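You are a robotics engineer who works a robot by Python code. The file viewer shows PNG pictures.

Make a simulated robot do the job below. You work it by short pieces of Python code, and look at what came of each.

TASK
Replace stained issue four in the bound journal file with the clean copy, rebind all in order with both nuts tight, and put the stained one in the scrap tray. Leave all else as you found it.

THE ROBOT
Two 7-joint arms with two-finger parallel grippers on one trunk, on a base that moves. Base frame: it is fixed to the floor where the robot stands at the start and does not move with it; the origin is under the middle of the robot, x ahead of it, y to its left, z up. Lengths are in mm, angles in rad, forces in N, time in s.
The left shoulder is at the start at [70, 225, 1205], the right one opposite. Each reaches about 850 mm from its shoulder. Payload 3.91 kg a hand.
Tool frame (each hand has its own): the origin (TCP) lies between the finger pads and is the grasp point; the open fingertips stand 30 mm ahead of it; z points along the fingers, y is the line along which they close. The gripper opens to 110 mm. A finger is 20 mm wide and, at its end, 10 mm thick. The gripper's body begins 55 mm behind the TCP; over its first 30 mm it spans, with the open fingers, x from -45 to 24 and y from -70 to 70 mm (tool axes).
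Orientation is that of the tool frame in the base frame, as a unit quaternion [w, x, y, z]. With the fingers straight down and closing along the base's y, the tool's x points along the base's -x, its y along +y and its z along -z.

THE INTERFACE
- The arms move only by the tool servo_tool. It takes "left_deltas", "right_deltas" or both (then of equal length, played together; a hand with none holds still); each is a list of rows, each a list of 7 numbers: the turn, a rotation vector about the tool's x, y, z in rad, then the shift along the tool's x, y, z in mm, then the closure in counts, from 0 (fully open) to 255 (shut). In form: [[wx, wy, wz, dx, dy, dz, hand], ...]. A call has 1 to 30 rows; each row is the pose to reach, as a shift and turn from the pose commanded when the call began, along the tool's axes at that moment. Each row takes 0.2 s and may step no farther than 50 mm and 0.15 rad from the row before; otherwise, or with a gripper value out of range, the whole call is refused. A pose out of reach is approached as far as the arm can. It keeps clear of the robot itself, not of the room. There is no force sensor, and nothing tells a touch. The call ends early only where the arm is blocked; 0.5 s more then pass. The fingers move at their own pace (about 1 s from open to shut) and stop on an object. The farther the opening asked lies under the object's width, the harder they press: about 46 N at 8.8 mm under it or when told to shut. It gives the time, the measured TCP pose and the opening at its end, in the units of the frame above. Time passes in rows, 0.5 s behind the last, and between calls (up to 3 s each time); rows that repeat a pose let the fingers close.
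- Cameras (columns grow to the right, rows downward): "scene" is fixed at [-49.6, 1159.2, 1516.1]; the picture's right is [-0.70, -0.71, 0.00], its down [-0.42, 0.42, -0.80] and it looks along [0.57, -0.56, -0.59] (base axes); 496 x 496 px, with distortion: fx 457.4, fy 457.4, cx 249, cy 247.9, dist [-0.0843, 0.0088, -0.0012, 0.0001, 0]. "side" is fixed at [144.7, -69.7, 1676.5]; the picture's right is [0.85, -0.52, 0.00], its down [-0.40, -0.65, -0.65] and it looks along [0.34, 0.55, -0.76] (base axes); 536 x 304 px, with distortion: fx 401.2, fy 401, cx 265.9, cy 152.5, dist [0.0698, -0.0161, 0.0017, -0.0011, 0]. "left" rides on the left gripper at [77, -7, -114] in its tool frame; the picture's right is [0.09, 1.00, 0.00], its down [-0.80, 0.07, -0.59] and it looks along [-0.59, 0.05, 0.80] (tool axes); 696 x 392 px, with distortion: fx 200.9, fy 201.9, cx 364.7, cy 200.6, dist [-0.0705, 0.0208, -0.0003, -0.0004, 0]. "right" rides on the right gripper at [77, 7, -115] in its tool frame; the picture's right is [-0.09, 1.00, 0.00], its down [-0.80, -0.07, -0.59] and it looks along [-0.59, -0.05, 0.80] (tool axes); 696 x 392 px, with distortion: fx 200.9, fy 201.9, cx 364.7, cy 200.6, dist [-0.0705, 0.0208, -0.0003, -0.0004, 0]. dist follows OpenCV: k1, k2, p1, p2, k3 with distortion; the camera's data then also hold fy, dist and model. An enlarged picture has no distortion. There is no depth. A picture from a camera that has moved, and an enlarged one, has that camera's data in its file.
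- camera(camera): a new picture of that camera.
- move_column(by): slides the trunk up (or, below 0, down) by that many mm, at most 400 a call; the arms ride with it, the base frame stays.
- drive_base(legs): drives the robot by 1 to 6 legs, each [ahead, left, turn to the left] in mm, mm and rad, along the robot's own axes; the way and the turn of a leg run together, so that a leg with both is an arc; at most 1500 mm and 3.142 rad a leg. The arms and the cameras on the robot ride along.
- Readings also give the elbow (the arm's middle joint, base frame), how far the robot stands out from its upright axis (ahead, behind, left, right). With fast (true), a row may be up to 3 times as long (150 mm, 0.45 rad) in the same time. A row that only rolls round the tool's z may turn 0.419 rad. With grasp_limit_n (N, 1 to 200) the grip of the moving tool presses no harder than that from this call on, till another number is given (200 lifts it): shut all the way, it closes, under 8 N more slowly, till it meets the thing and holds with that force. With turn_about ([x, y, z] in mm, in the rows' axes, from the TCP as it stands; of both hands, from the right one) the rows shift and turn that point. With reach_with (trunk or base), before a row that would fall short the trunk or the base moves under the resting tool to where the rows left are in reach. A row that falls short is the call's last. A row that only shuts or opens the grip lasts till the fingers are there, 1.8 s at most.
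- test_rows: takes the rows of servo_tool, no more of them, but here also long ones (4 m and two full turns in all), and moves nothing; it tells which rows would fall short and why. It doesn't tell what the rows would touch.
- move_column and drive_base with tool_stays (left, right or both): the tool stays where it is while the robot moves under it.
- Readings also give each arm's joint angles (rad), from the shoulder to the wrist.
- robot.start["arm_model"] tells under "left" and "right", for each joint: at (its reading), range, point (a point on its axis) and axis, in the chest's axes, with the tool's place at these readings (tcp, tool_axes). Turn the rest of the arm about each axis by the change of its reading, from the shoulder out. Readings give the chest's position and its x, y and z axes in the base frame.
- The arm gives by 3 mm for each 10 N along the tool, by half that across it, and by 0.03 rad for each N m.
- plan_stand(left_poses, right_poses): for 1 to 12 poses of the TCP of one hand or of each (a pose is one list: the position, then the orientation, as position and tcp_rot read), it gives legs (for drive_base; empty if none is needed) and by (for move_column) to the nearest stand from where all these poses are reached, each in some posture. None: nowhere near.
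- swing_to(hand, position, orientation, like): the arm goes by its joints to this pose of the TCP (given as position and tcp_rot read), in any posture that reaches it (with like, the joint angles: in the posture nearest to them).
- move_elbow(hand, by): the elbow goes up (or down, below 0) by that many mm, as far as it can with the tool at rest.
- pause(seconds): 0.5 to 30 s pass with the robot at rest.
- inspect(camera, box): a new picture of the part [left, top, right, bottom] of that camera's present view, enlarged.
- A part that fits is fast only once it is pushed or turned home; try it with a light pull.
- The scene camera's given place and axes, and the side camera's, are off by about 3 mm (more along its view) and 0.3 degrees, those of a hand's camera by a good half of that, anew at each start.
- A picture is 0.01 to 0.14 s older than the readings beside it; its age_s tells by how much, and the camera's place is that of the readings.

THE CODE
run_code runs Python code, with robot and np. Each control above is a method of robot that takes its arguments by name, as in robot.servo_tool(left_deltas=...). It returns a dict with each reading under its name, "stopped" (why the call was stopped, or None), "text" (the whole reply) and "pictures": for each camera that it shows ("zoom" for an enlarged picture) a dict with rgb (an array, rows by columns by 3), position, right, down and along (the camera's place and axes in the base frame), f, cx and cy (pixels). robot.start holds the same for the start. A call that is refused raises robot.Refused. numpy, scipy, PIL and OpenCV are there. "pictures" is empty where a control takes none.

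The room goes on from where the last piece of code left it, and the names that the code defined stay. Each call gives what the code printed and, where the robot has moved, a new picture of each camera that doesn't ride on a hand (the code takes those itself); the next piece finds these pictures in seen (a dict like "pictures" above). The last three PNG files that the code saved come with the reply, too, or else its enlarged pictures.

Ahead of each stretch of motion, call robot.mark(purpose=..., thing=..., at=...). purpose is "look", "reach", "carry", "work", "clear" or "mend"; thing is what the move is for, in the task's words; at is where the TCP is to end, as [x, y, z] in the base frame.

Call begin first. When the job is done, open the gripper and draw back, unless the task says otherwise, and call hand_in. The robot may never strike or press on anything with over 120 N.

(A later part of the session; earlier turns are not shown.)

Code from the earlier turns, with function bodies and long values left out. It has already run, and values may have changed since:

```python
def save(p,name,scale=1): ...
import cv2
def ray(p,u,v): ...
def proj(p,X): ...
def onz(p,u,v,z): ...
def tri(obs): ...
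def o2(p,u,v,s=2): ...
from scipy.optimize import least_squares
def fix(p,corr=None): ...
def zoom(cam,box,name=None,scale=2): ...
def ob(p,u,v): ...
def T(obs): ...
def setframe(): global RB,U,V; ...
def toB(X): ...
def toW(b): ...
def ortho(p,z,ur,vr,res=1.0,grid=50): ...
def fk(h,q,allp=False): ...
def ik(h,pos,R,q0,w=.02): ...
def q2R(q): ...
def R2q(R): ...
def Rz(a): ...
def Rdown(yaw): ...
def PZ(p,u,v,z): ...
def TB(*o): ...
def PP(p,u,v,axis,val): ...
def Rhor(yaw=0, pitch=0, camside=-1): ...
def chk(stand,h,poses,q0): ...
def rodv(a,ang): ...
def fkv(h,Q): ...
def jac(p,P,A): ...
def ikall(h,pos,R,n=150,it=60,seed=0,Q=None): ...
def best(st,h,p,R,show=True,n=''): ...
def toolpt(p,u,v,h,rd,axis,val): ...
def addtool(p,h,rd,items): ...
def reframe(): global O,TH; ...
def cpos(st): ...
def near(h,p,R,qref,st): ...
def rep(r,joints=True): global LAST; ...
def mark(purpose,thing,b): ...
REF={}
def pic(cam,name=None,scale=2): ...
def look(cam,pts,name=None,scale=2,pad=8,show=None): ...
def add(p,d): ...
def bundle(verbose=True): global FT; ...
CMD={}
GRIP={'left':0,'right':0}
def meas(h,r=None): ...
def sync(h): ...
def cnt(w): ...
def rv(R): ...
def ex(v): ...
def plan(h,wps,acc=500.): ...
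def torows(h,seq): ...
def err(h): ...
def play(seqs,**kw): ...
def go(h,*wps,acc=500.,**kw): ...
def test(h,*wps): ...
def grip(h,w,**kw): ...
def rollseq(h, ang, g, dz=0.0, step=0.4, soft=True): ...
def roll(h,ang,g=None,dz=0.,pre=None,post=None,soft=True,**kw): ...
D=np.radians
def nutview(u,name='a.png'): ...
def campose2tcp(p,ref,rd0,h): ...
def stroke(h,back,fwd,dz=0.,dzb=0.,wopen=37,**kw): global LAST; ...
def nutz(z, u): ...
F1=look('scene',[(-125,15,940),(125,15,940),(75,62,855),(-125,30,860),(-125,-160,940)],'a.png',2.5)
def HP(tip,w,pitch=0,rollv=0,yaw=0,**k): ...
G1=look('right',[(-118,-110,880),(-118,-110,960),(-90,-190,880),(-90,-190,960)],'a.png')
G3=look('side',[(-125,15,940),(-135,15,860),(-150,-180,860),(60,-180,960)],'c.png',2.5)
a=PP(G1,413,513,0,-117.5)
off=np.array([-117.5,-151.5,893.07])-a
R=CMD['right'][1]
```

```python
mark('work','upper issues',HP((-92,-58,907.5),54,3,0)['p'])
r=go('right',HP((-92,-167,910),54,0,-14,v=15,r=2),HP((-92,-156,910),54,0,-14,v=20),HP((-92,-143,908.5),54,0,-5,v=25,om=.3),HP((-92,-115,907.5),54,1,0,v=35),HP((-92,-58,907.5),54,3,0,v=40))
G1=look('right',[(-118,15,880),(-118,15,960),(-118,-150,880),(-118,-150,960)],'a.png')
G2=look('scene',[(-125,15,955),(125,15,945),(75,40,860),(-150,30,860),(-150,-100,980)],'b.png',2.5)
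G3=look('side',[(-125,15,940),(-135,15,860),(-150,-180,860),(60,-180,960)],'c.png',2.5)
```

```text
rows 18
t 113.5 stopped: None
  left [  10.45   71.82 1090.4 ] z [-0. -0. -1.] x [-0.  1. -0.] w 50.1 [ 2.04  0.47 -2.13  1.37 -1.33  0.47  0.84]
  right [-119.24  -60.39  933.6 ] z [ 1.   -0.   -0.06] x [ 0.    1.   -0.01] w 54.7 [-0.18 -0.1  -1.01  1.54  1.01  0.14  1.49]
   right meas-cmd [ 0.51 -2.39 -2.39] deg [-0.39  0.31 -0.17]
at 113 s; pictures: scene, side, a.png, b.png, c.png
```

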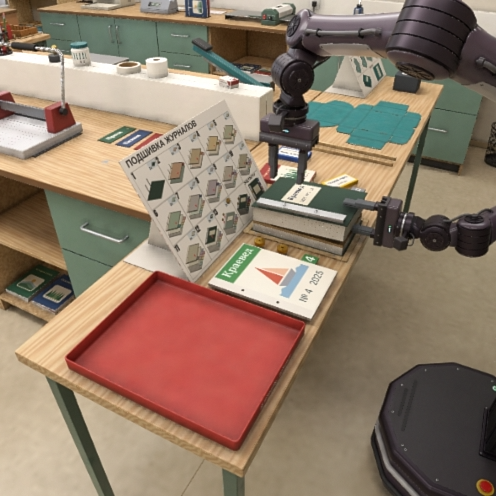

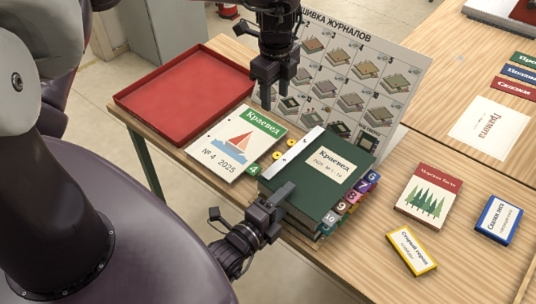

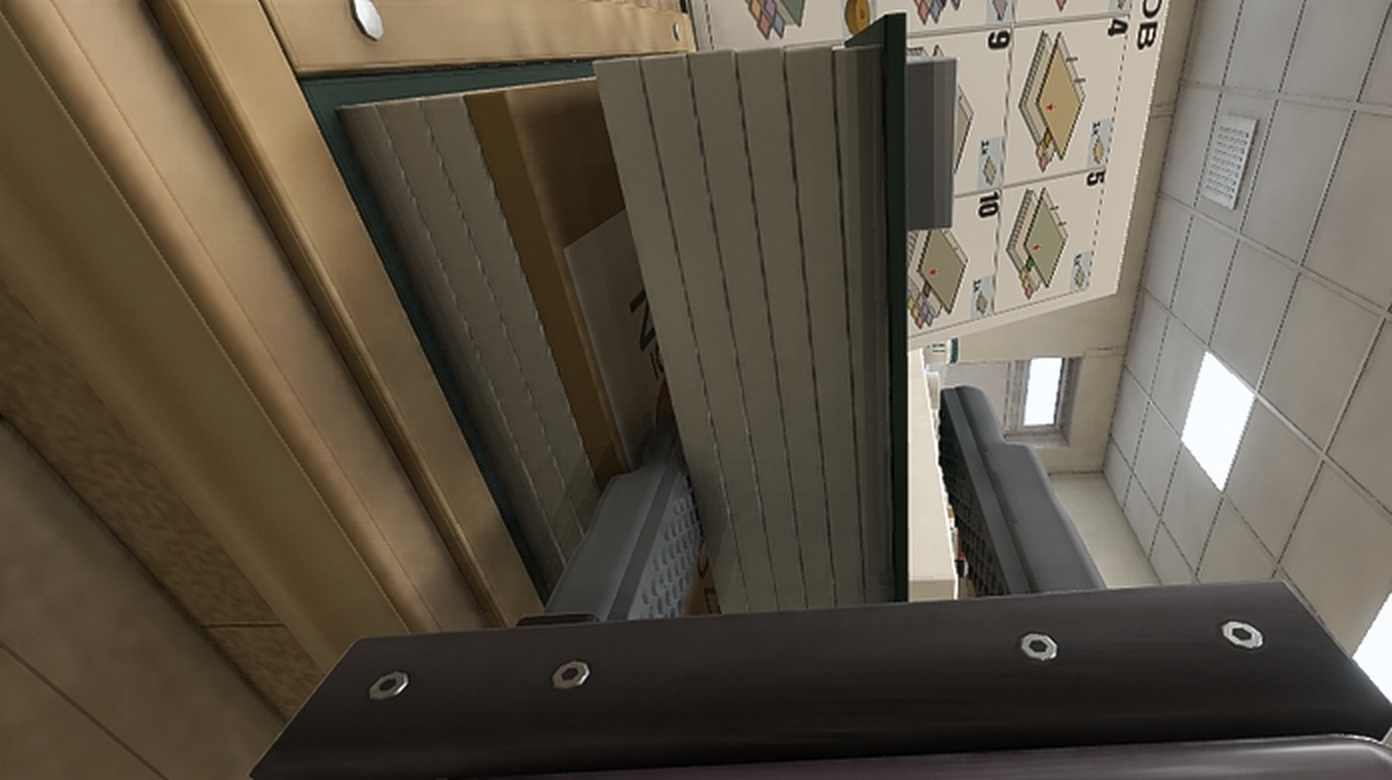

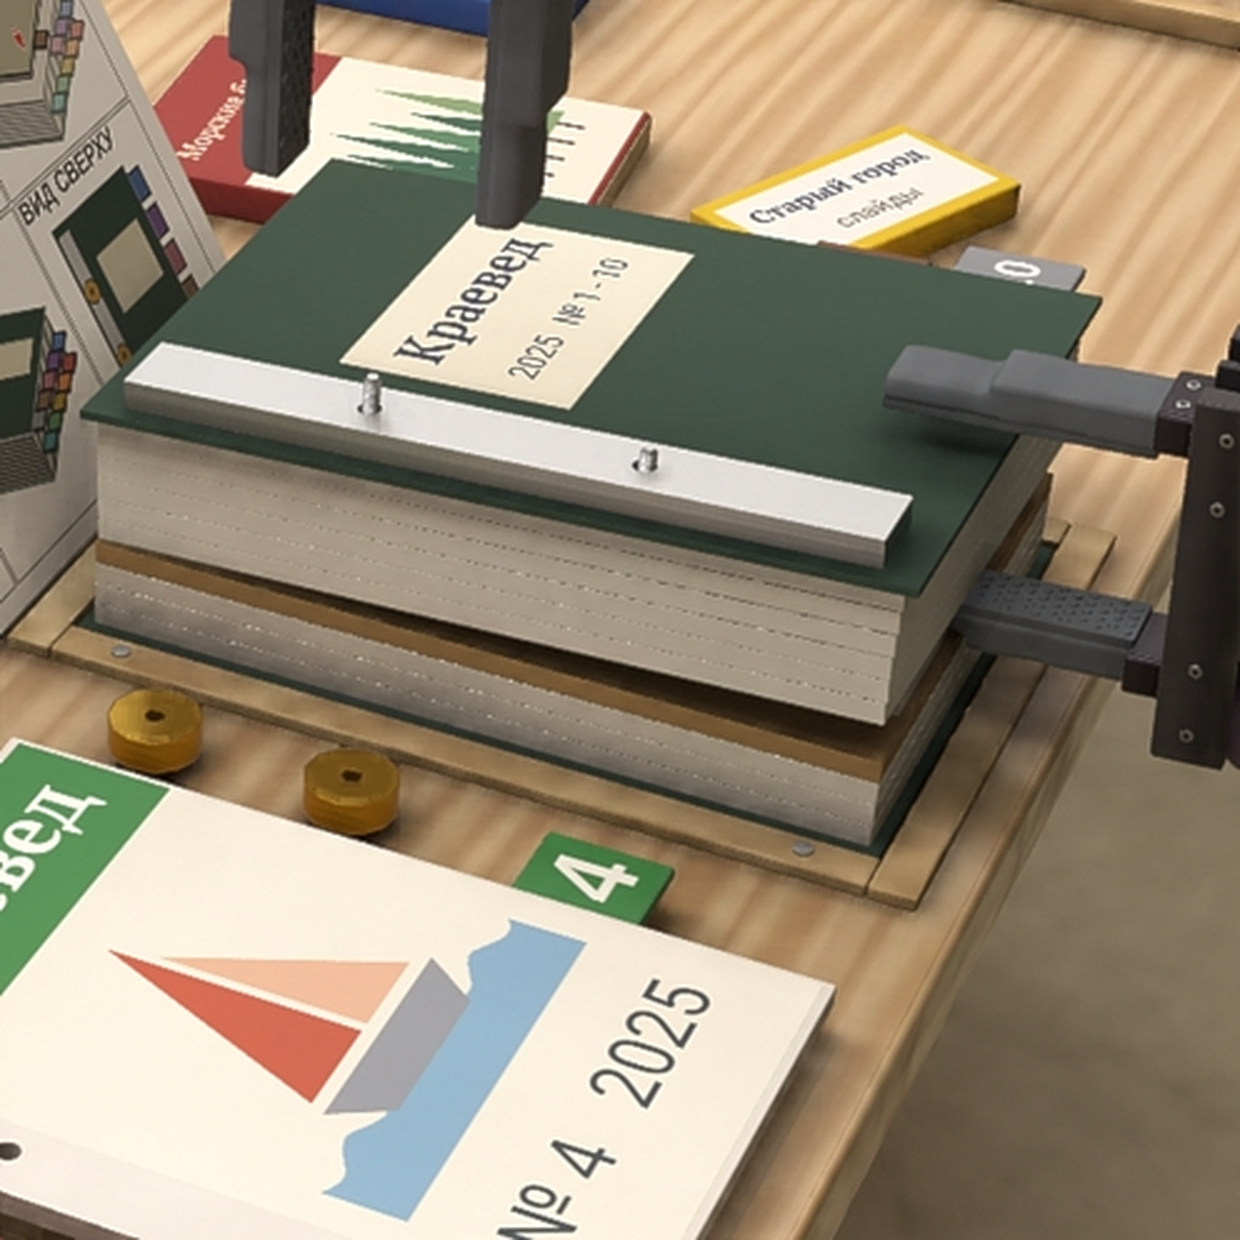

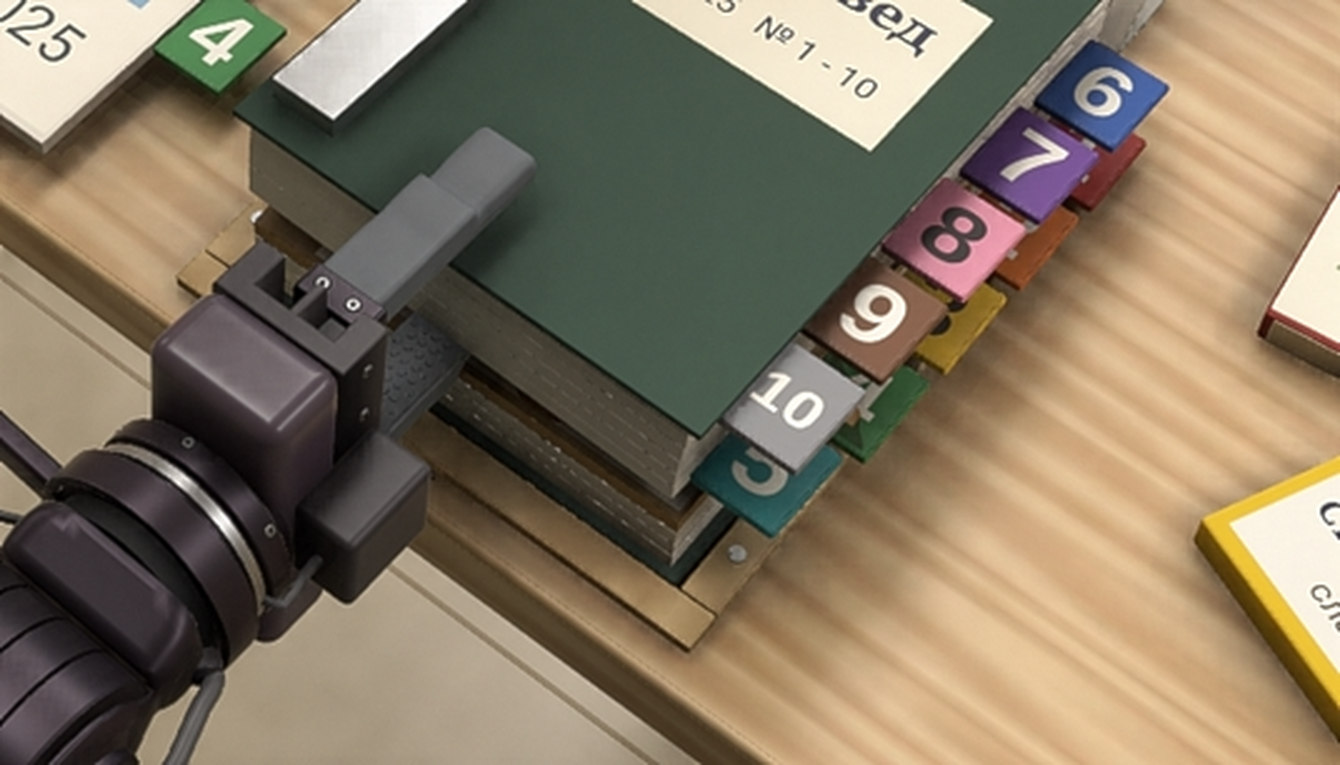

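```python
ZC=937.4; ZB=945.5
FEAT=[(-5.3,-35,ZC),(-5.3,-135,ZC),(64.7,-135,ZC),(64.7,-35,ZC),(42,-60,ZC),(42,-110,ZC),(12,-60,ZC),(12,-110,ZC),
      (-109.7,12,ZB),(-109.7,-12,ZB),(109.7,12,ZB),(109.7,-12,ZB),(-121.2,17.4,ZC),(-121.2,-155.3,ZC),(120.8,-155.3,ZC),(120.8,17.4,ZC)]
def xf(x,P,c): return (np.array(P,float)-c)@ex(x[3:]).T+c+x[:3]
def patch(q,gray,f,half,x,c,res=.35):
    g=np.arange(-half,half+1e-6,res); A,B=np.meshgrid(g,g,indexing='ij')
    P=np.c_[f[0]+A.ravel(),f[1]+B.ravel(),np.full(A.size,f[2])]
    px=proj(q,toW(xf(x,P,c))).astype(np.float32); H,W=gray.shape
    if px.min()<0 or px[:,0].max()>W-1 or px[:,1].max()>H-1: return None
    return cv2.remap(gray,px[:,0].reshape(A.shape),px[:,1].reshape(A.shape),cv2.INTER_LINEAR)
def gr(p): return np.sqrt(cv2.GaussianBlur(p['rgb'].astype(np.float32).mean(2),(0,0),.7))
def track(pairs,feats,x0,c,search=(9,4,2),half=7,thr=.8,xref=np.zeros(6),prior=None):
    x=np.array(x0,float); pr=[(fix(a),gr(a),fix(b),gr(b)) for a,b in pairs]
    for sr in search:
        obs=[]
        for k,(qa,ga,qb,gb) in enumerate(pr):
            for f in feats:
                A=patch(qa,ga,f,half,xref,c); B=patch(qb,gb,f,half+round(sr/.35)*.35,x,c)
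                if A is None or B is None: continue
                m=cv2.matchTemplate(B,A,cv2.TM_CCOEFF_NORMED); i,j=np.unravel_index(m.argmax(),m.shape)
                if m[i,j]<thr or i in(0,m.shape[0]-1) or j in(0,m.shape[1]-1): continue
                di=.5*(m[i-1,j]-m[i+1,j])/(m[i-1,j]-2*m[i,j]+m[i+1,j]); dj=.5*(m[i,j-1]-m[i,j+1])/(m[i,j-1]-2*m[i,j]+m[i,j+1])
                d=np.array([i+di-(m.shape[0]-1)/2,j+dj-(m.shape[1]-1)/2,0])*.35
                X=toW(xf(x,np.array(f)+d,c)); obs.append((qb,f,proj(qb,X),np.linalg.norm(X-qb['position'])/qb['f'],k))
        xs=x.copy()
        def res(y): return np.concatenate([(proj(q,toW(xf(y,f,c)))-u)*sc for q,f,u,sc,k in obs]+[(y-xs)*[.005,.005,.005,.5,.5,.5]])
        so=least_squares(res,x,loss='cauchy',f_scale=.3,x_scale=[1,1,1,.01,.01,.01]); x=so.x
    print('  track n',[sum(o[4]==k for o in obs) for k in range(len(pr))],'med res %.2f'%np.median(np.abs(so.fun)),'shift',x[:3],'deg(roll u,pitch v,yaw)',np.degrees(x[3:]))
    return x
CS=np.array([0,0,893.1])   # underside of issue five, between the posts
def stack(x0,names=('a.png','b.png'),**k):
    x0=np.array(x0,float); x0[3:]=np.radians(x0[3:])
    pts=xf(x0,[(-125,20,940),(125,20,940),(-125,-160,940),(125,-160,940),(-120,15,890),(120,15,890)],CS)
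    a=look('scene',pts,names[0],2.5,pad=5); b=look('side',pts,names[1],2.5,pad=5)
    x=track([(F1,a),(REF['side'],b)],FEAT,x0,CS,**k)
    print('  holes of five',xf(x,(-40,0,893.1),CS),xf(x,(40,0,893.1),CS),' bar holes',xf(x,(-40,0,945.5),CS),xf(x,(40,0,945.5),CS),' far edge',xf(x,(117.5,13,893.1),CS)[2].round(1),xf(x,(117.5,-152,893.1),CS)[2].round(1))
    return x,a,b
REF['side']['cam']='side'
x,a,b=stack([0,0,7,0,3.4,0],names=(None,None))
a0=PP(G1,511,91,0,-117.5); off=np.array([-117.5,13.3,893.07])-a0; print(off)
print([ (PP(G1,*p,0,-117.5)+off)[1:] for p in [(594,62),(638,58),(685,55),(733,49),(783,47),(831,47)]])
print('thick underside',PP(G1,611,477,1,-50-off[1])+off,'thin',PP(G1,636,470,1,-50-off[1])+off)
```

```text
track n [15, 15] med res 0.06 shift [-2.29  0.43  7.07] deg(roll u,pitch v,yaw) [ 0.08  3.32 -0.5 ]
  holes of five [-42.22   0.78 902.49] [ 37.64   0.08 897.85]  bar holes [-39.18   0.69 954.8 ] [ 40.68  -0.   950.16]  far edge 893.4 893.2
[ 0.   -0.43  0.27]
[array([ 15.74, 906.8 ]), array([ 15.68, 913.42]), array([ 15.48, 920.36]), array([ 15.6 , 927.42]), array([ 15.25, 934.59]), array([ 14.7 , 941.39])]
thick underside [-125.43  -50.    892.98] thin [-123.1  -50.   897.4]
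at 113 s; pictures: 154_zoom.png, 156_zoom.png
```

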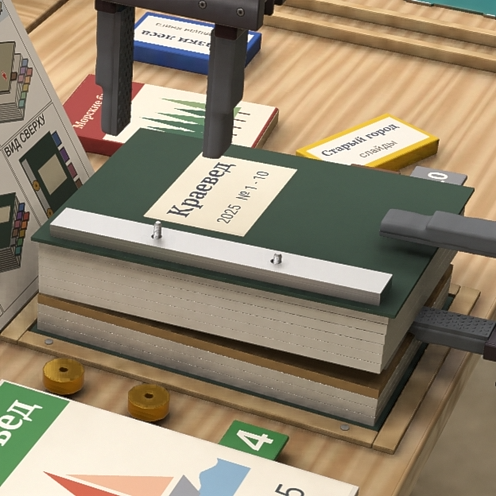

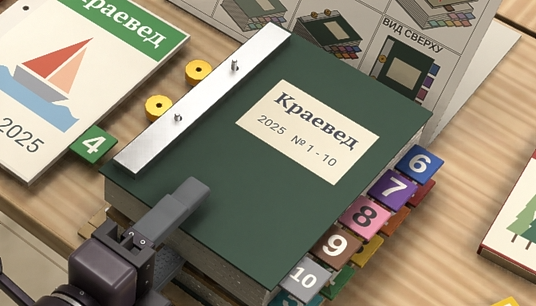

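```python
mark('reach','upper issues',HP((-48,-60,910),48,4.5,0)['p'])
a=HP((-91,-58,910.3),48,4.5,0)
q=[(CMD['right'][0],CMD['right'][1],cnt(48))]
GRIP['right']=cnt(48)
q+=plan('right',[dict(a,v=15,om=.15),HP((-47,-61,910.3),48,4.3,0,v=35),HP((-49,-61,910.3),48,4.3,0,v=10)])
r=play({'right':q})
x,a,b=stack([-3,0,10,0,4.7,-.5])
G1=look('right',[(-118,15,880),(-118,15,960),(-118,-100,880),(-118,-100,960)],'c.png')
```

```text
t 116.0 stopped: None
  left [  10.29   71.98 1090.4 ] z [-0. -0. -1.] x [-0.  1. -0.] w 50.1 [ 2.04  0.47 -2.13  1.37 -1.33  0.47  0.84]
  right [-77.27 -60.39 933.  ] z [ 1.   -0.   -0.08] x [ 0.  1. -0.] w 49.4 [-0.07 -0.12 -0.98  1.48  0.98  0.04  1.53]
   right meas-cmd [-0.96  0.61 -3.42] deg [-0.04  0.47 -0.04]
  track n [15, 15] med res 0.06 shift [-2.31  0.46 10.19] deg(roll u,pitch v,yaw) [0.06 4.79 1.06]
  holes of five [-42.17  -0.28 906.63] [ 37.54   1.21 899.95]  bar holes [-37.79  -0.3  958.84] [ 41.91   1.19 952.17]  far edge 893.5 893.2
at 116 s; pictures: scene, side, a.png, b.png, c.png
```

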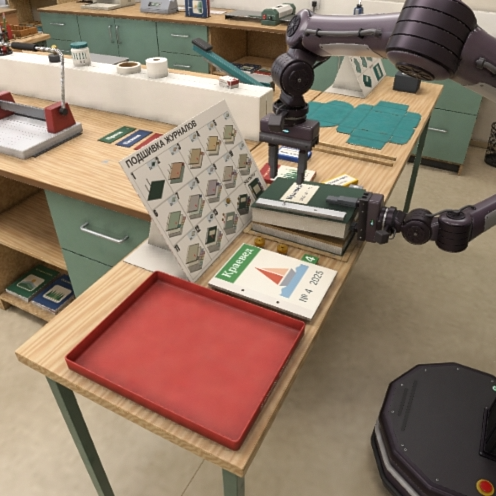

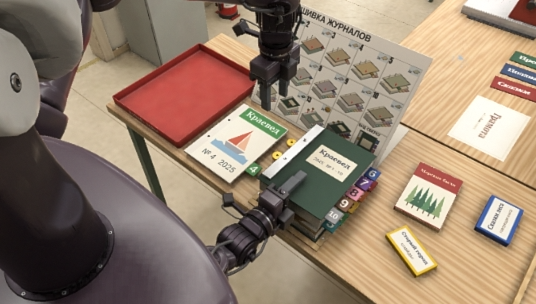

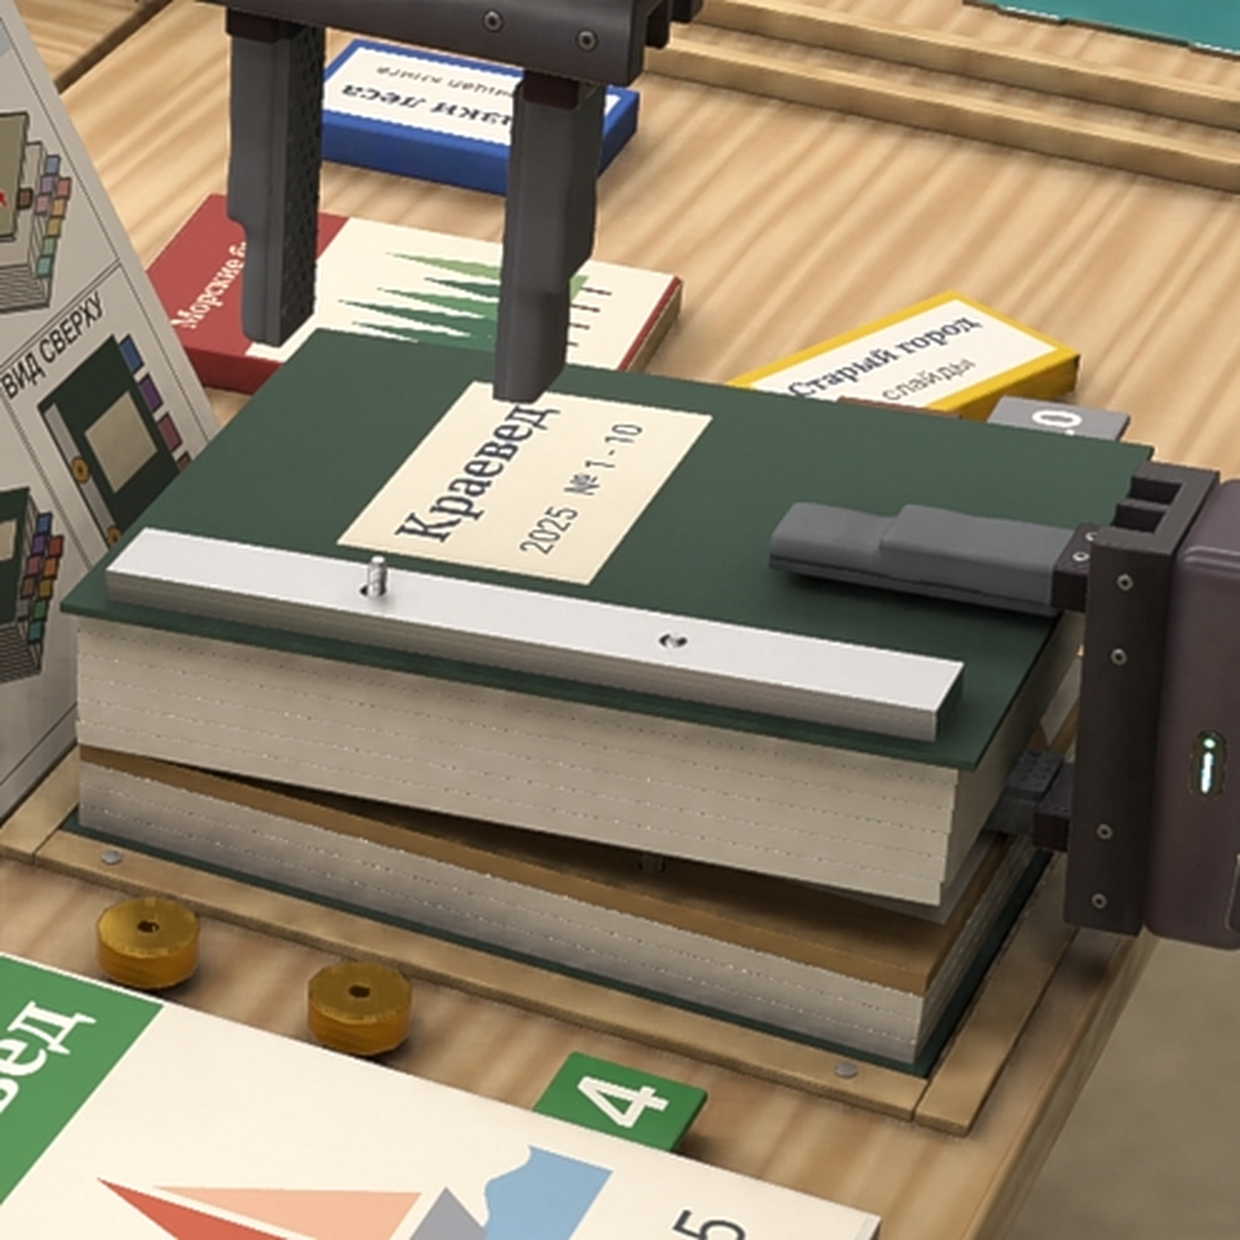

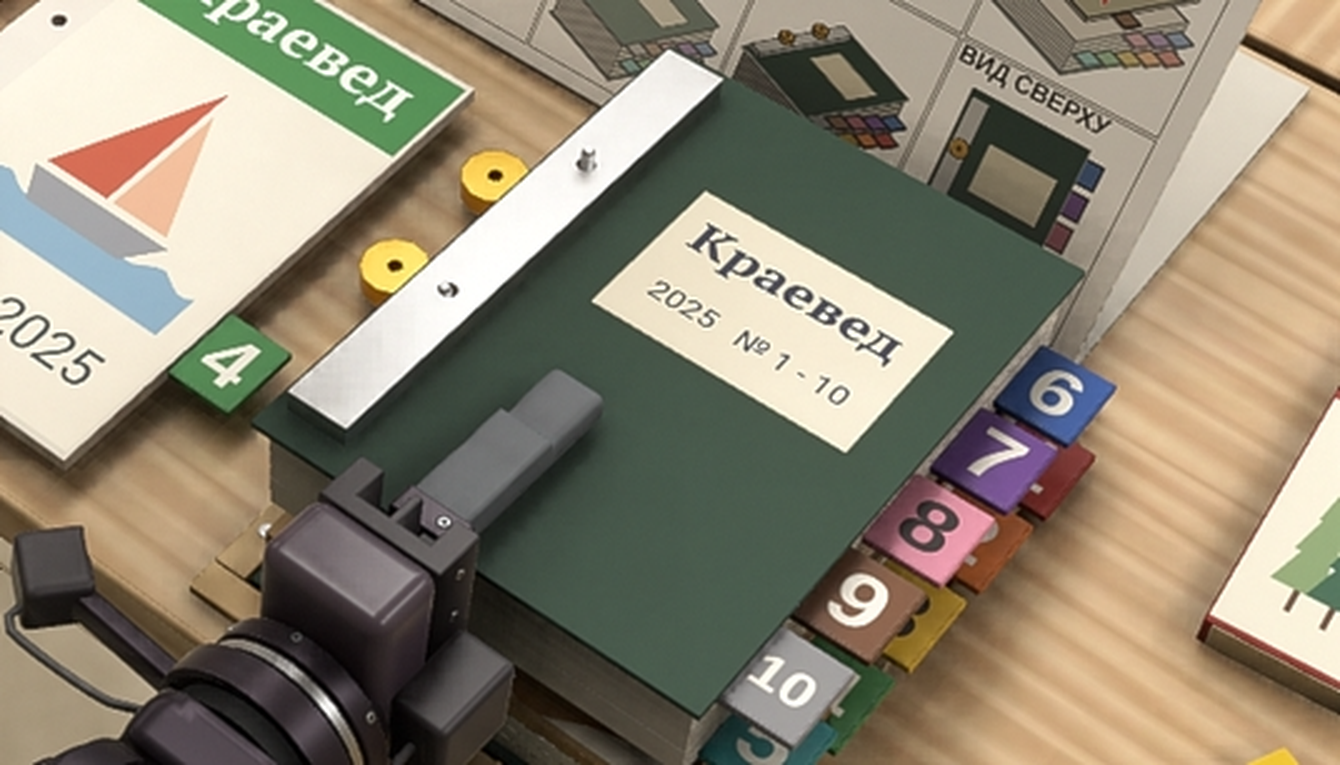

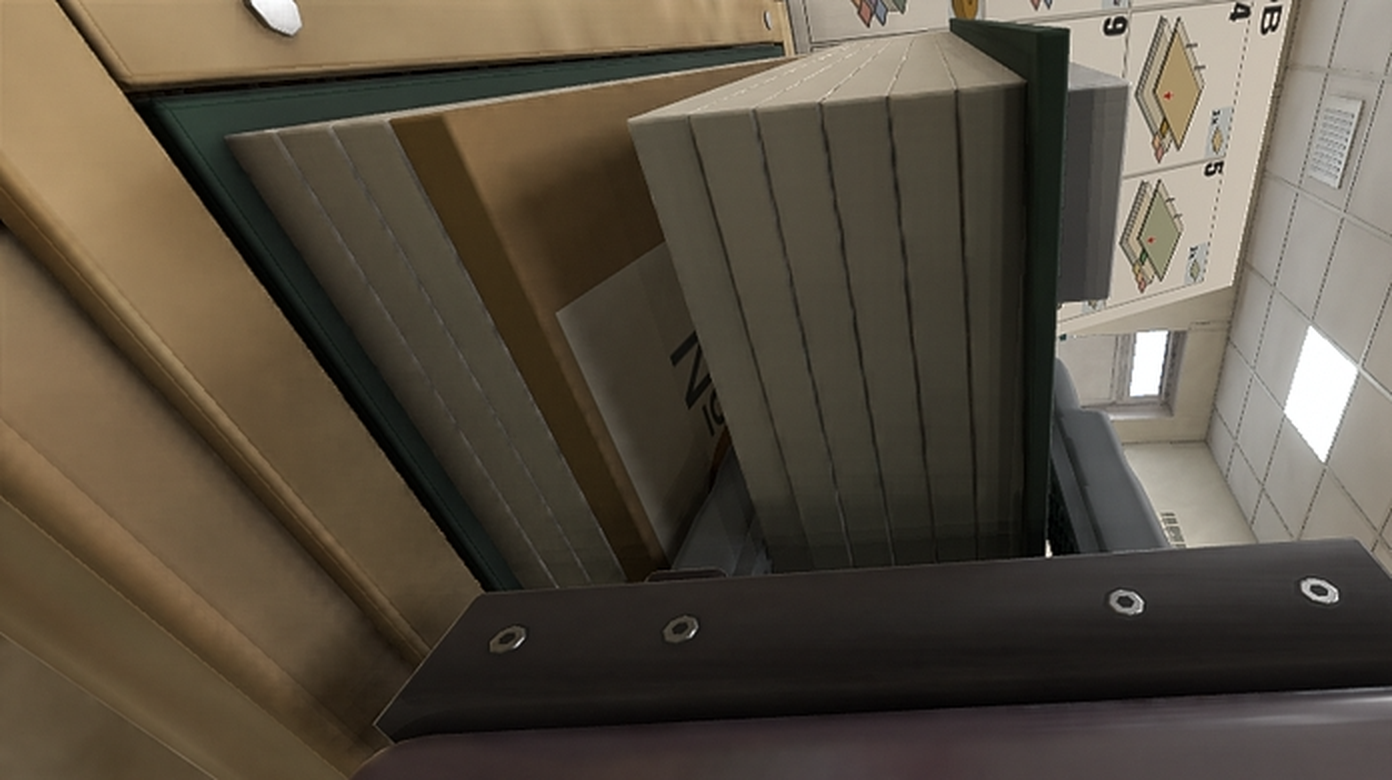

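```python
p,R=CMD['right']; PG=p.copy(); print(p)
mark('work','upper issues',p+[0,0,4])
r=play({'right':[(p,R,255),(p,R,255)]})
r=go('right',dict(p=p+[0,0,3],R=Rhor(0,D(1.0),1),v=10,om=.06))
x,a,b=stack([-3,0,14,0,4,1])
G1=look('right',[(-118,15,880),(-118,15,970),(-118,-100,880),(-118,-100,970)],'c.png')
```

```text
[-76.32 -61.   936.42]
t 121.4 stopped: None
  left [  10.29   72.29 1090.2 ] z [-0. -0. -1.] x [-0.  1. -0.] w 50.1 [ 2.04  0.47 -2.13  1.37 -1.33  0.47  0.84]
  right [-77.05 -59.73 931.5 ] z [ 1.    0.   -0.09] x [-0.  1. -0.] w 44.3 [-0.07 -0.12 -0.98  1.48  0.98  0.04  1.53]
   right meas-cmd [-0.73  1.27 -4.92] deg [-0.11  0.71  0.07]
rows 5
t 123.0 stopped: None
  left [  10.52   72.01 1089.7 ] z [-0. -0. -1.] x [-0.  1. -0.] w 50.1 [ 2.04  0.47 -2.12  1.37 -1.33  0.47  0.84]
  right [-77.27 -59.76 931.2 ] z [ 1.   -0.   -0.07] x [-0.  1. -0.] w 44.3 [-0.07 -0.11 -0.98  1.47  0.99  0.06  1.54]
   right meas-cmd [-0.96  1.24 -8.22] deg [-0.2   3.15  0.01]
  track n [14, 15] med res 0.07 shift [-2.37  0.35 11.65] deg(roll u,pitch v,yaw) [-0.07  4.23  1.09]
  holes of five [-42.26  -0.41 907.7 ] [ 37.51   1.11 901.8 ]  bar holes [-38.39  -0.31 959.95] [ 41.37   1.21 954.05]  far edge 896.1 896.2
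at 128 s; pictures: scene, side, a.png, b.png, c.png
```

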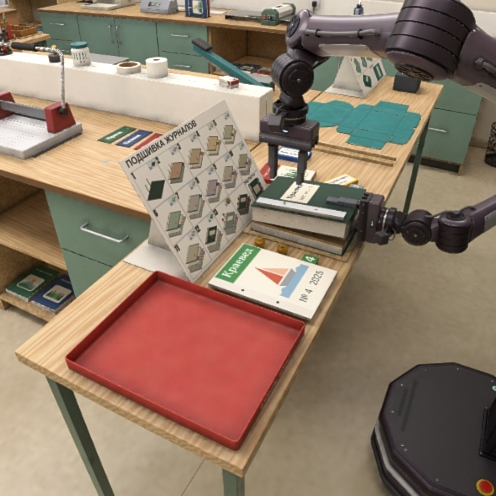

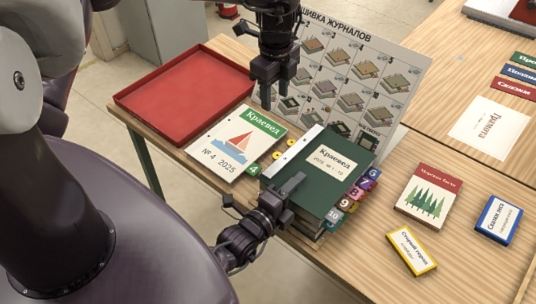

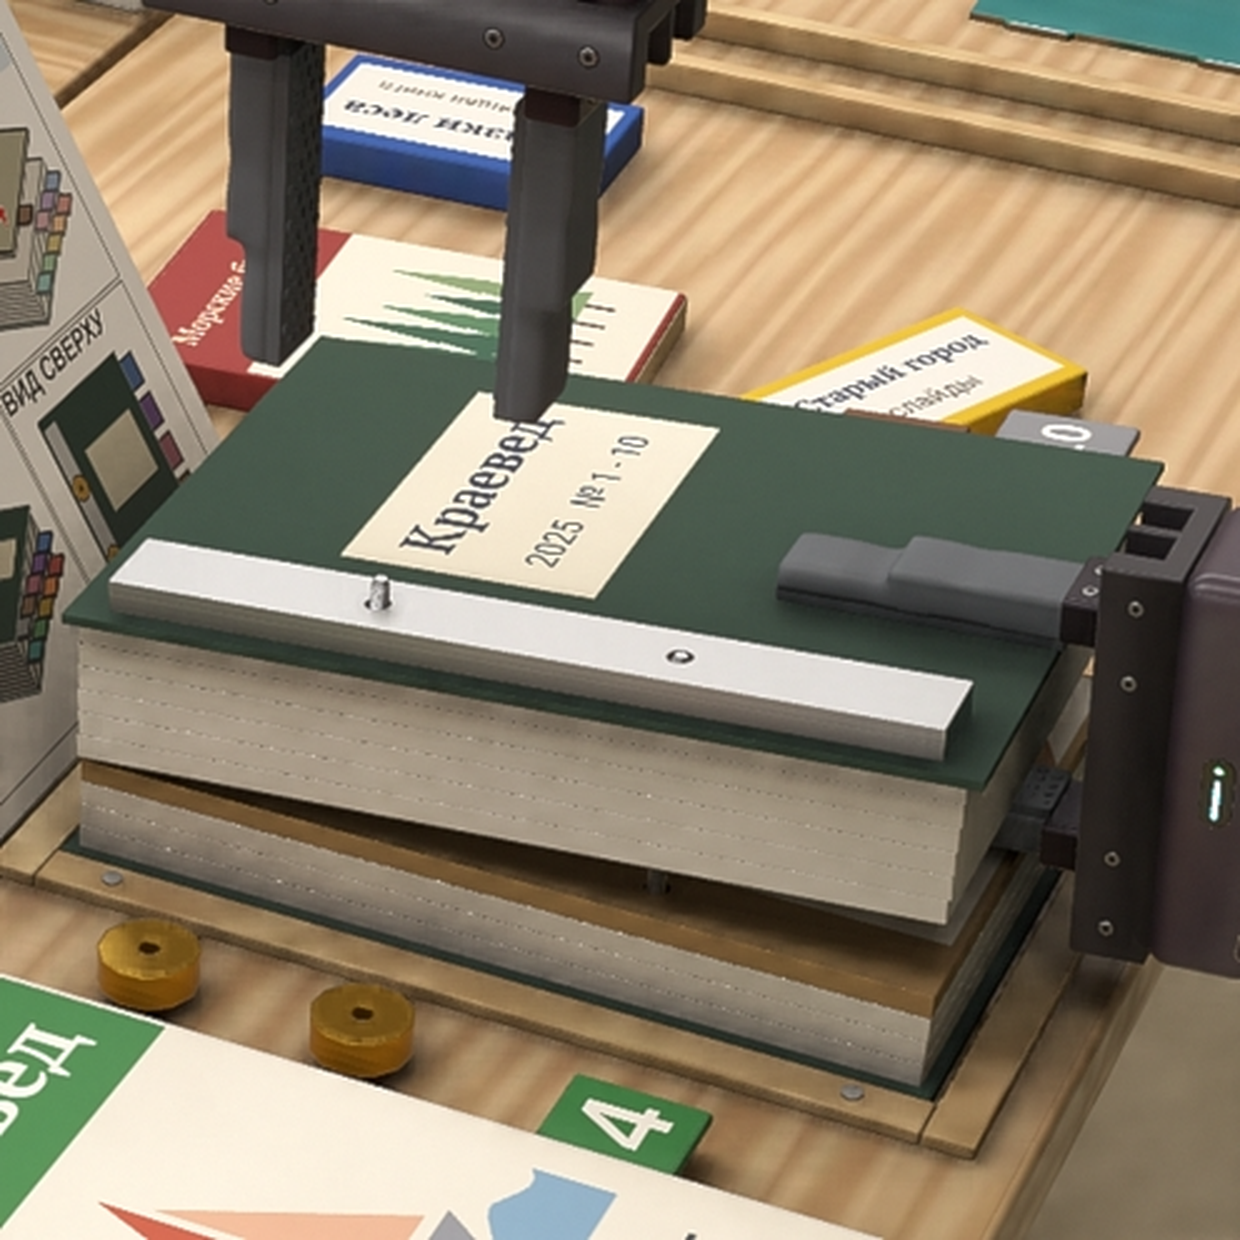

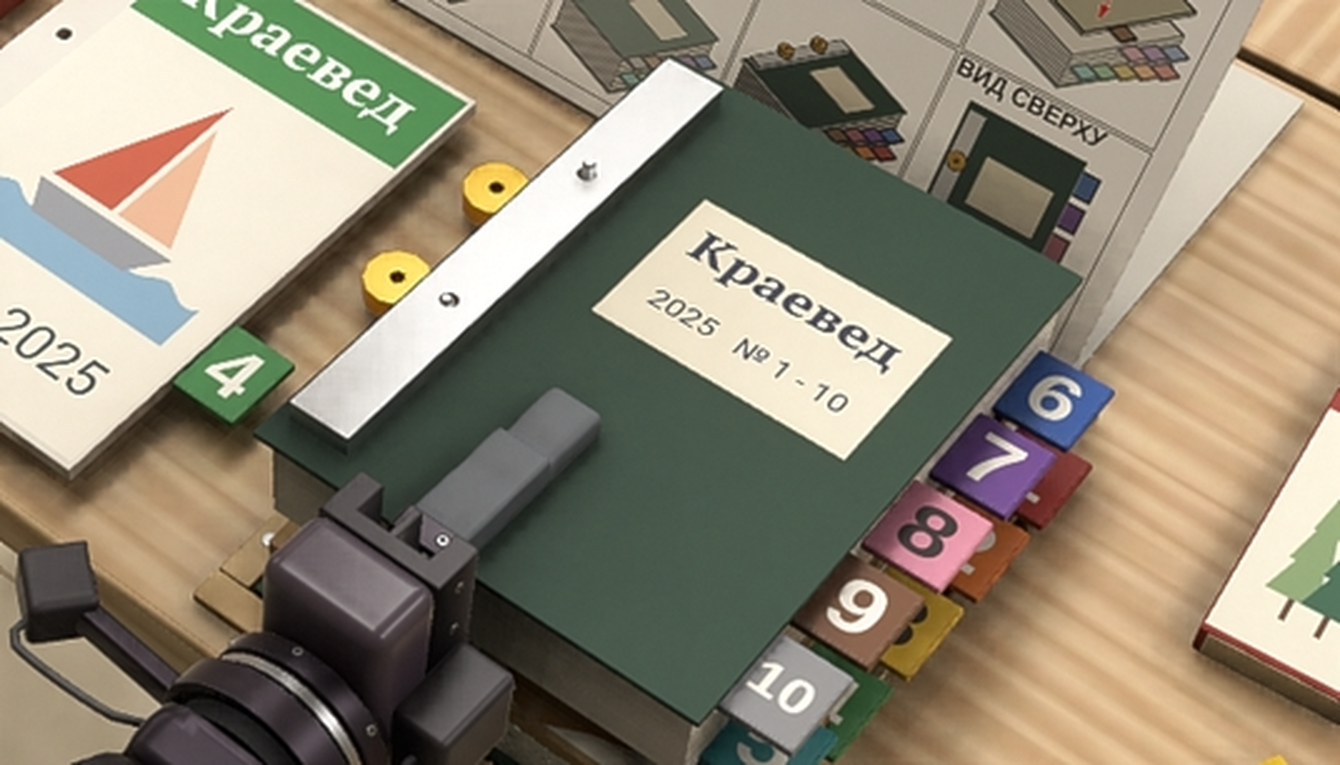

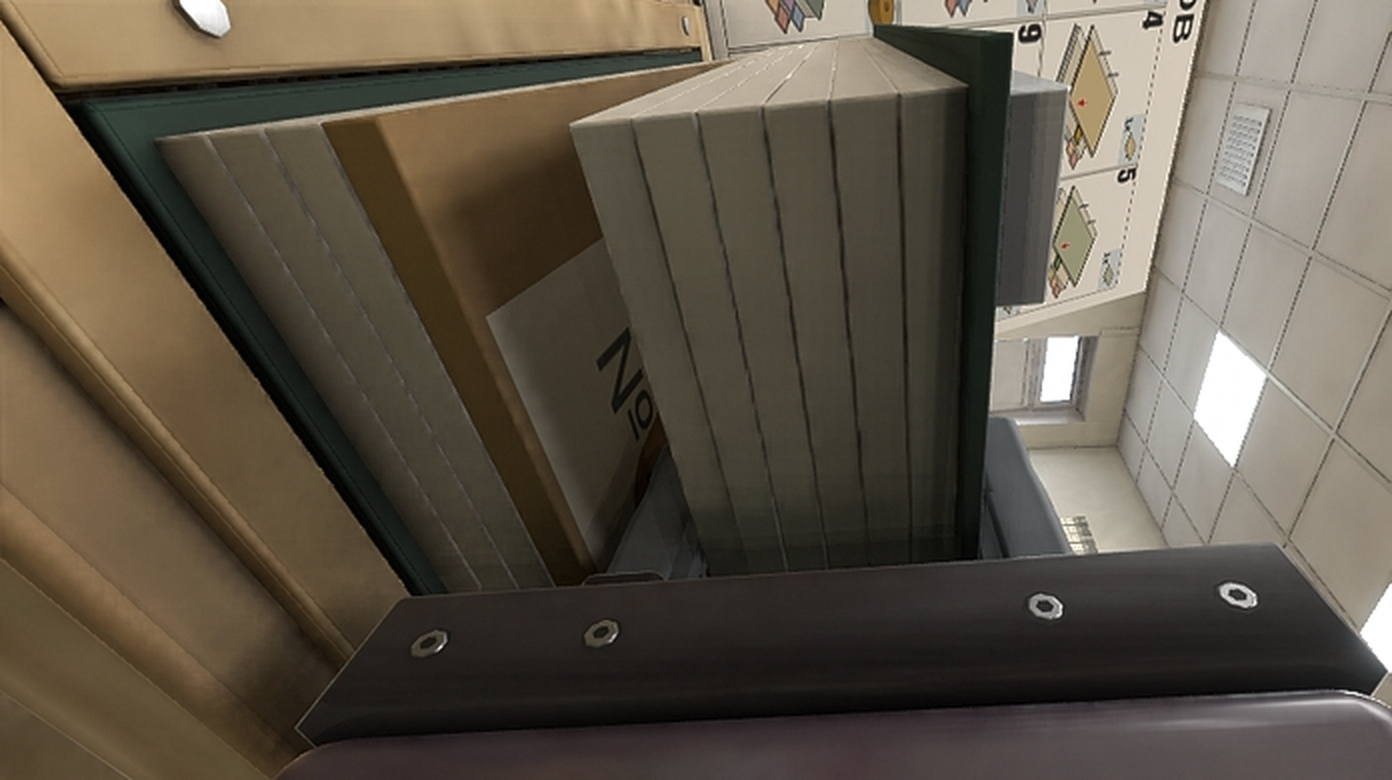

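```python
p,R=CMD['right']; PL=p.copy(); RL=R.copy(); XL=x.copy()
mark('carry','upper issues',p+[0,0,70])
r=go('right',dict(p=p+[0,0,22],v=22),acc=100)
x,a,b=stack([-2.4,.3,33,0,4.2,1])
G1=look('right',[(-118,15,870),(-118,15,990),(-118,-100,880),(-118,-100,990)],'c.png')
```

```text
rows 7
t 130.3 stopped: None
  left [  10.64   72.07 1089.5 ] z [-0. -0. -1.] x [-0.  1. -0.] w 50.1 [ 2.04  0.47 -2.12  1.37 -1.33  0.47  0.84]
  right [-77.56 -59.67 953.2 ] z [ 1.   -0.   -0.08] x [ 0.    1.   -0.01] w 44.3 [-0.08 -0.11 -0.99  1.55  0.99  0.02  1.47]
   right meas-cmd [-1.24  1.33 -8.22] deg [-0.63  3.34 -0.1 ]
  track n [13, 14] med res 0.06 shift [-2.4   0.37 33.81] deg(roll u,pitch v,yaw) [-0.37  4.31  1.11]
  holes of five [-42.28  -0.4  929.92] [ 37.48   1.14 923.9 ]  bar holes [-38.35  -0.03 982.17] [ 41.41   1.51 976.15]  far edge 918.0 918.9
at 135 s; pictures: scene, side, a.png, b.png, c.png
```

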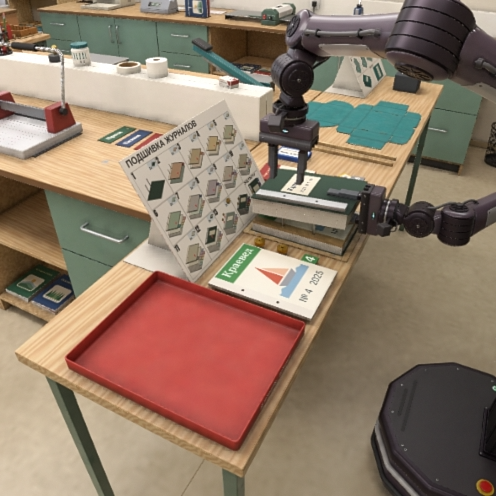

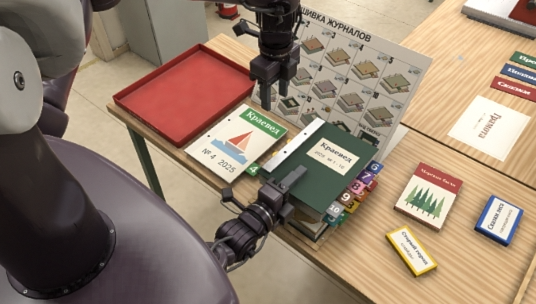

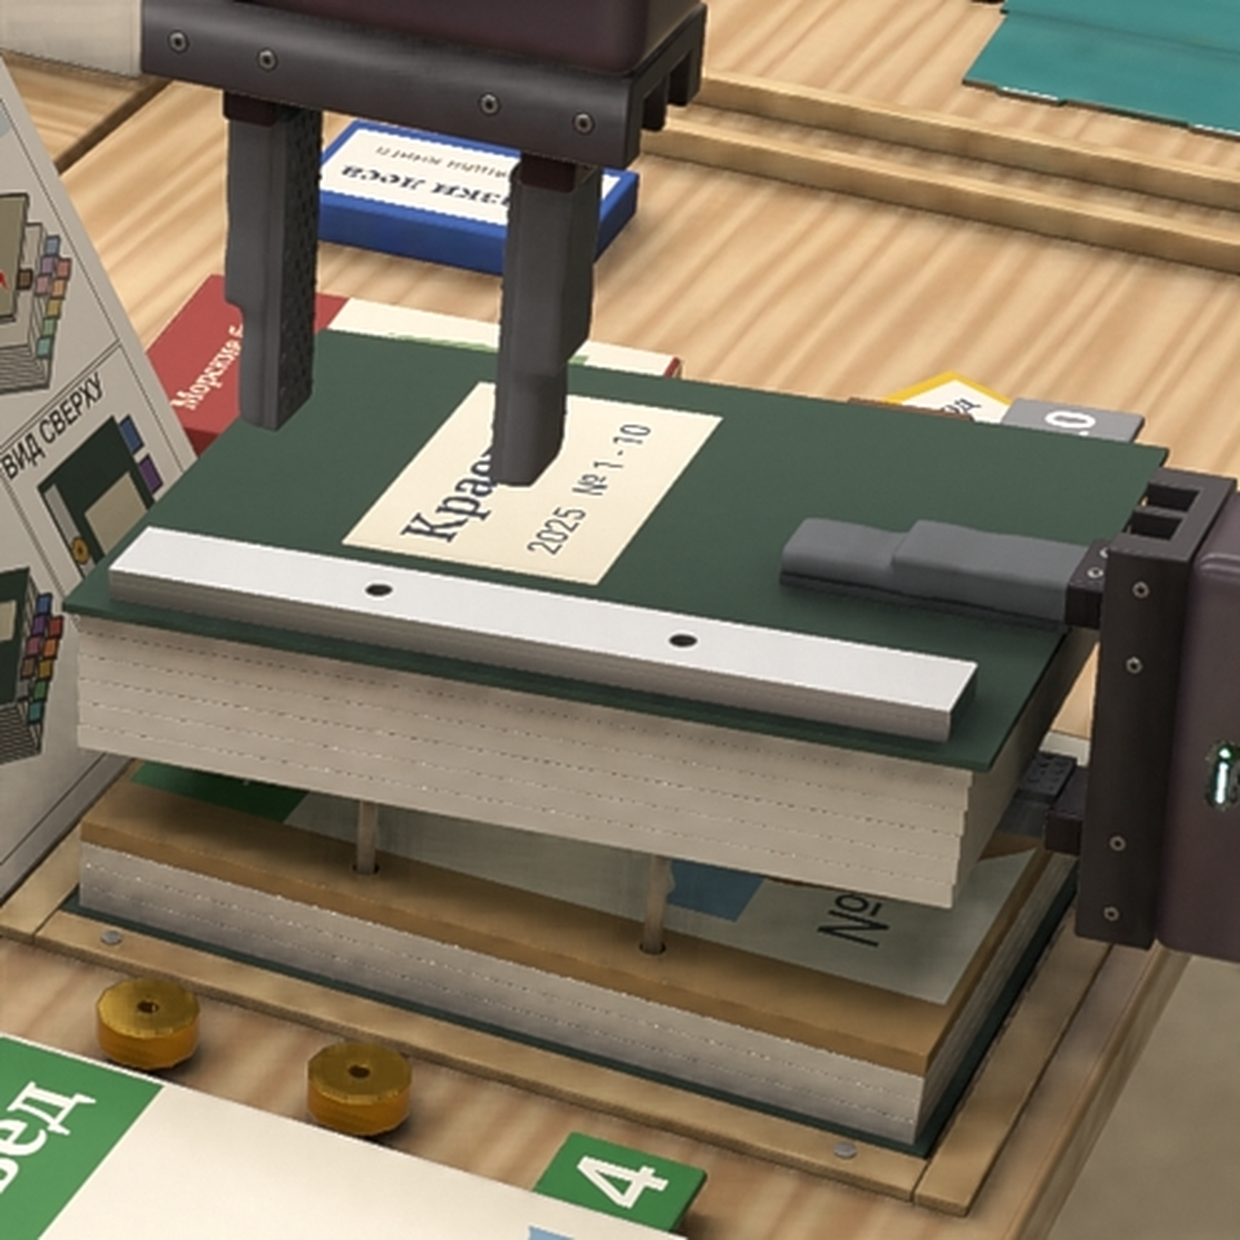

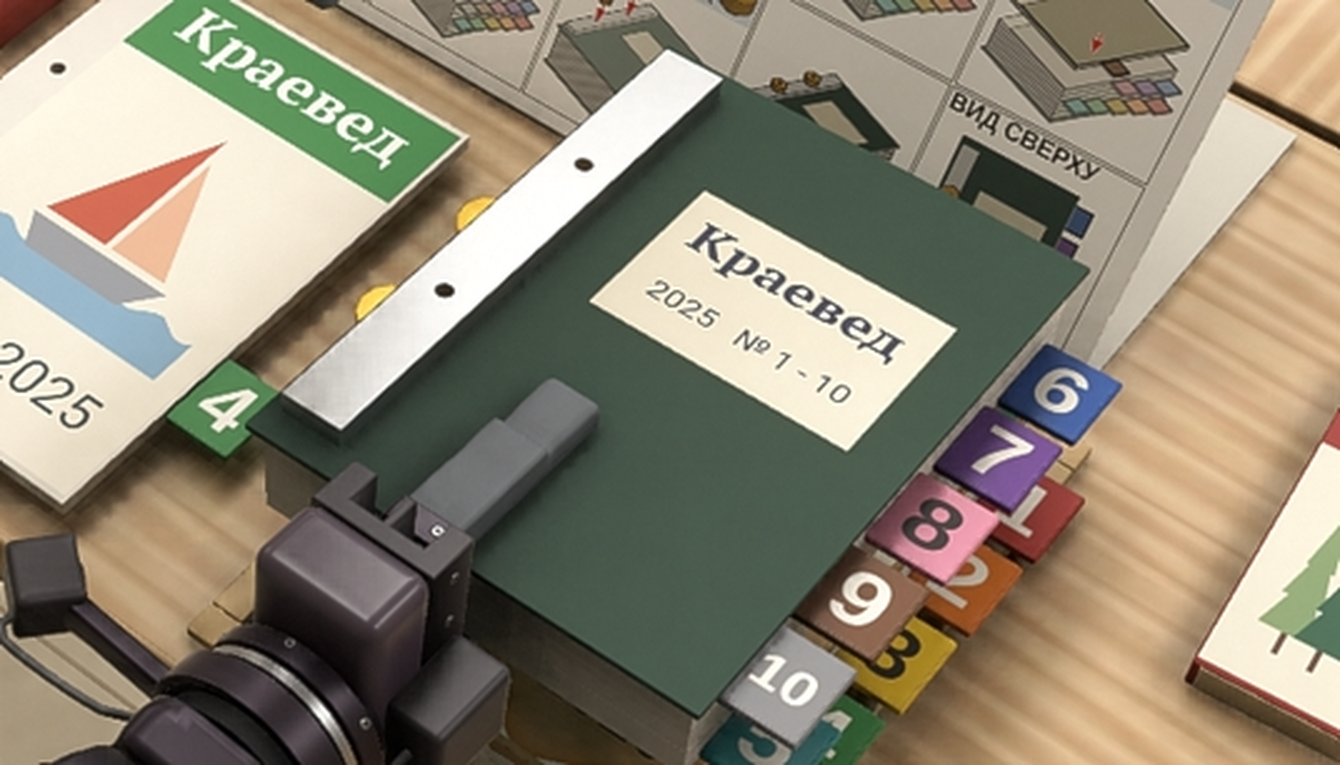

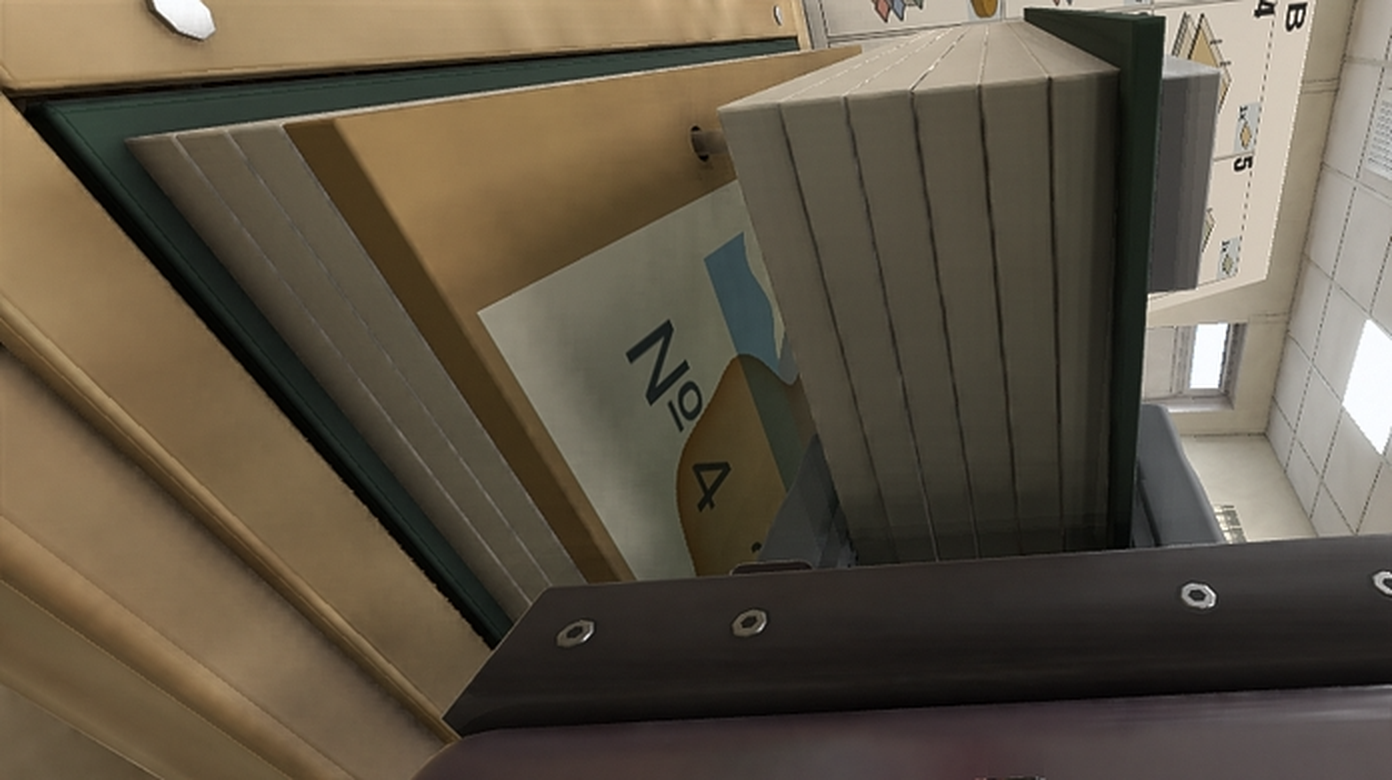

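```python
XM=x.copy()
r=go('right',dict(p=PL+[0,0,71],v=35),acc=100)
x,a,b=stack([-2.4,.3,83,-.4,4.3,1]); XTOP=x.copy(); TOPA,TOPB=a,b
GTOP=look('right',[(-118,15,890),(-118,15,1030),(-118,-100,890),(-118,-100,1030)],'c.png')
```

```text
rows 9
t 139.4 stopped: None
  left [  10.52   72.01 1089.7 ] z [-0. -0. -1.] x [-0.  1. -0.] w 50.1 [ 2.04  0.47 -2.12  1.37 -1.33  0.47  0.84]
  right [ -76.14  -60.46 1008.2 ] z [ 1.    0.   -0.06] x [-0.  1.  0.] w 44.3 [-0.06 -0.11 -1.02  1.69  1.02 -0.05  1.37]
   right meas-cmd [ 0.18  0.54 -2.22] deg [0.11 2.18 0.  ]
  track n [9, 13] med res 0.05 shift [-0.29  0.75 88.82] deg(roll u,pitch v,yaw) [0.21 3.22 1.17]
  holes of five [-40.22  -0.07 984.17] [ 39.64   1.57 979.68]  bar holes [ -37.28   -0.23 1036.48] [  42.58    1.41 1032.  ]  far edge 975.4 974.7
at 144 s; pictures: scene, side, a.png, b.png, c.png
```

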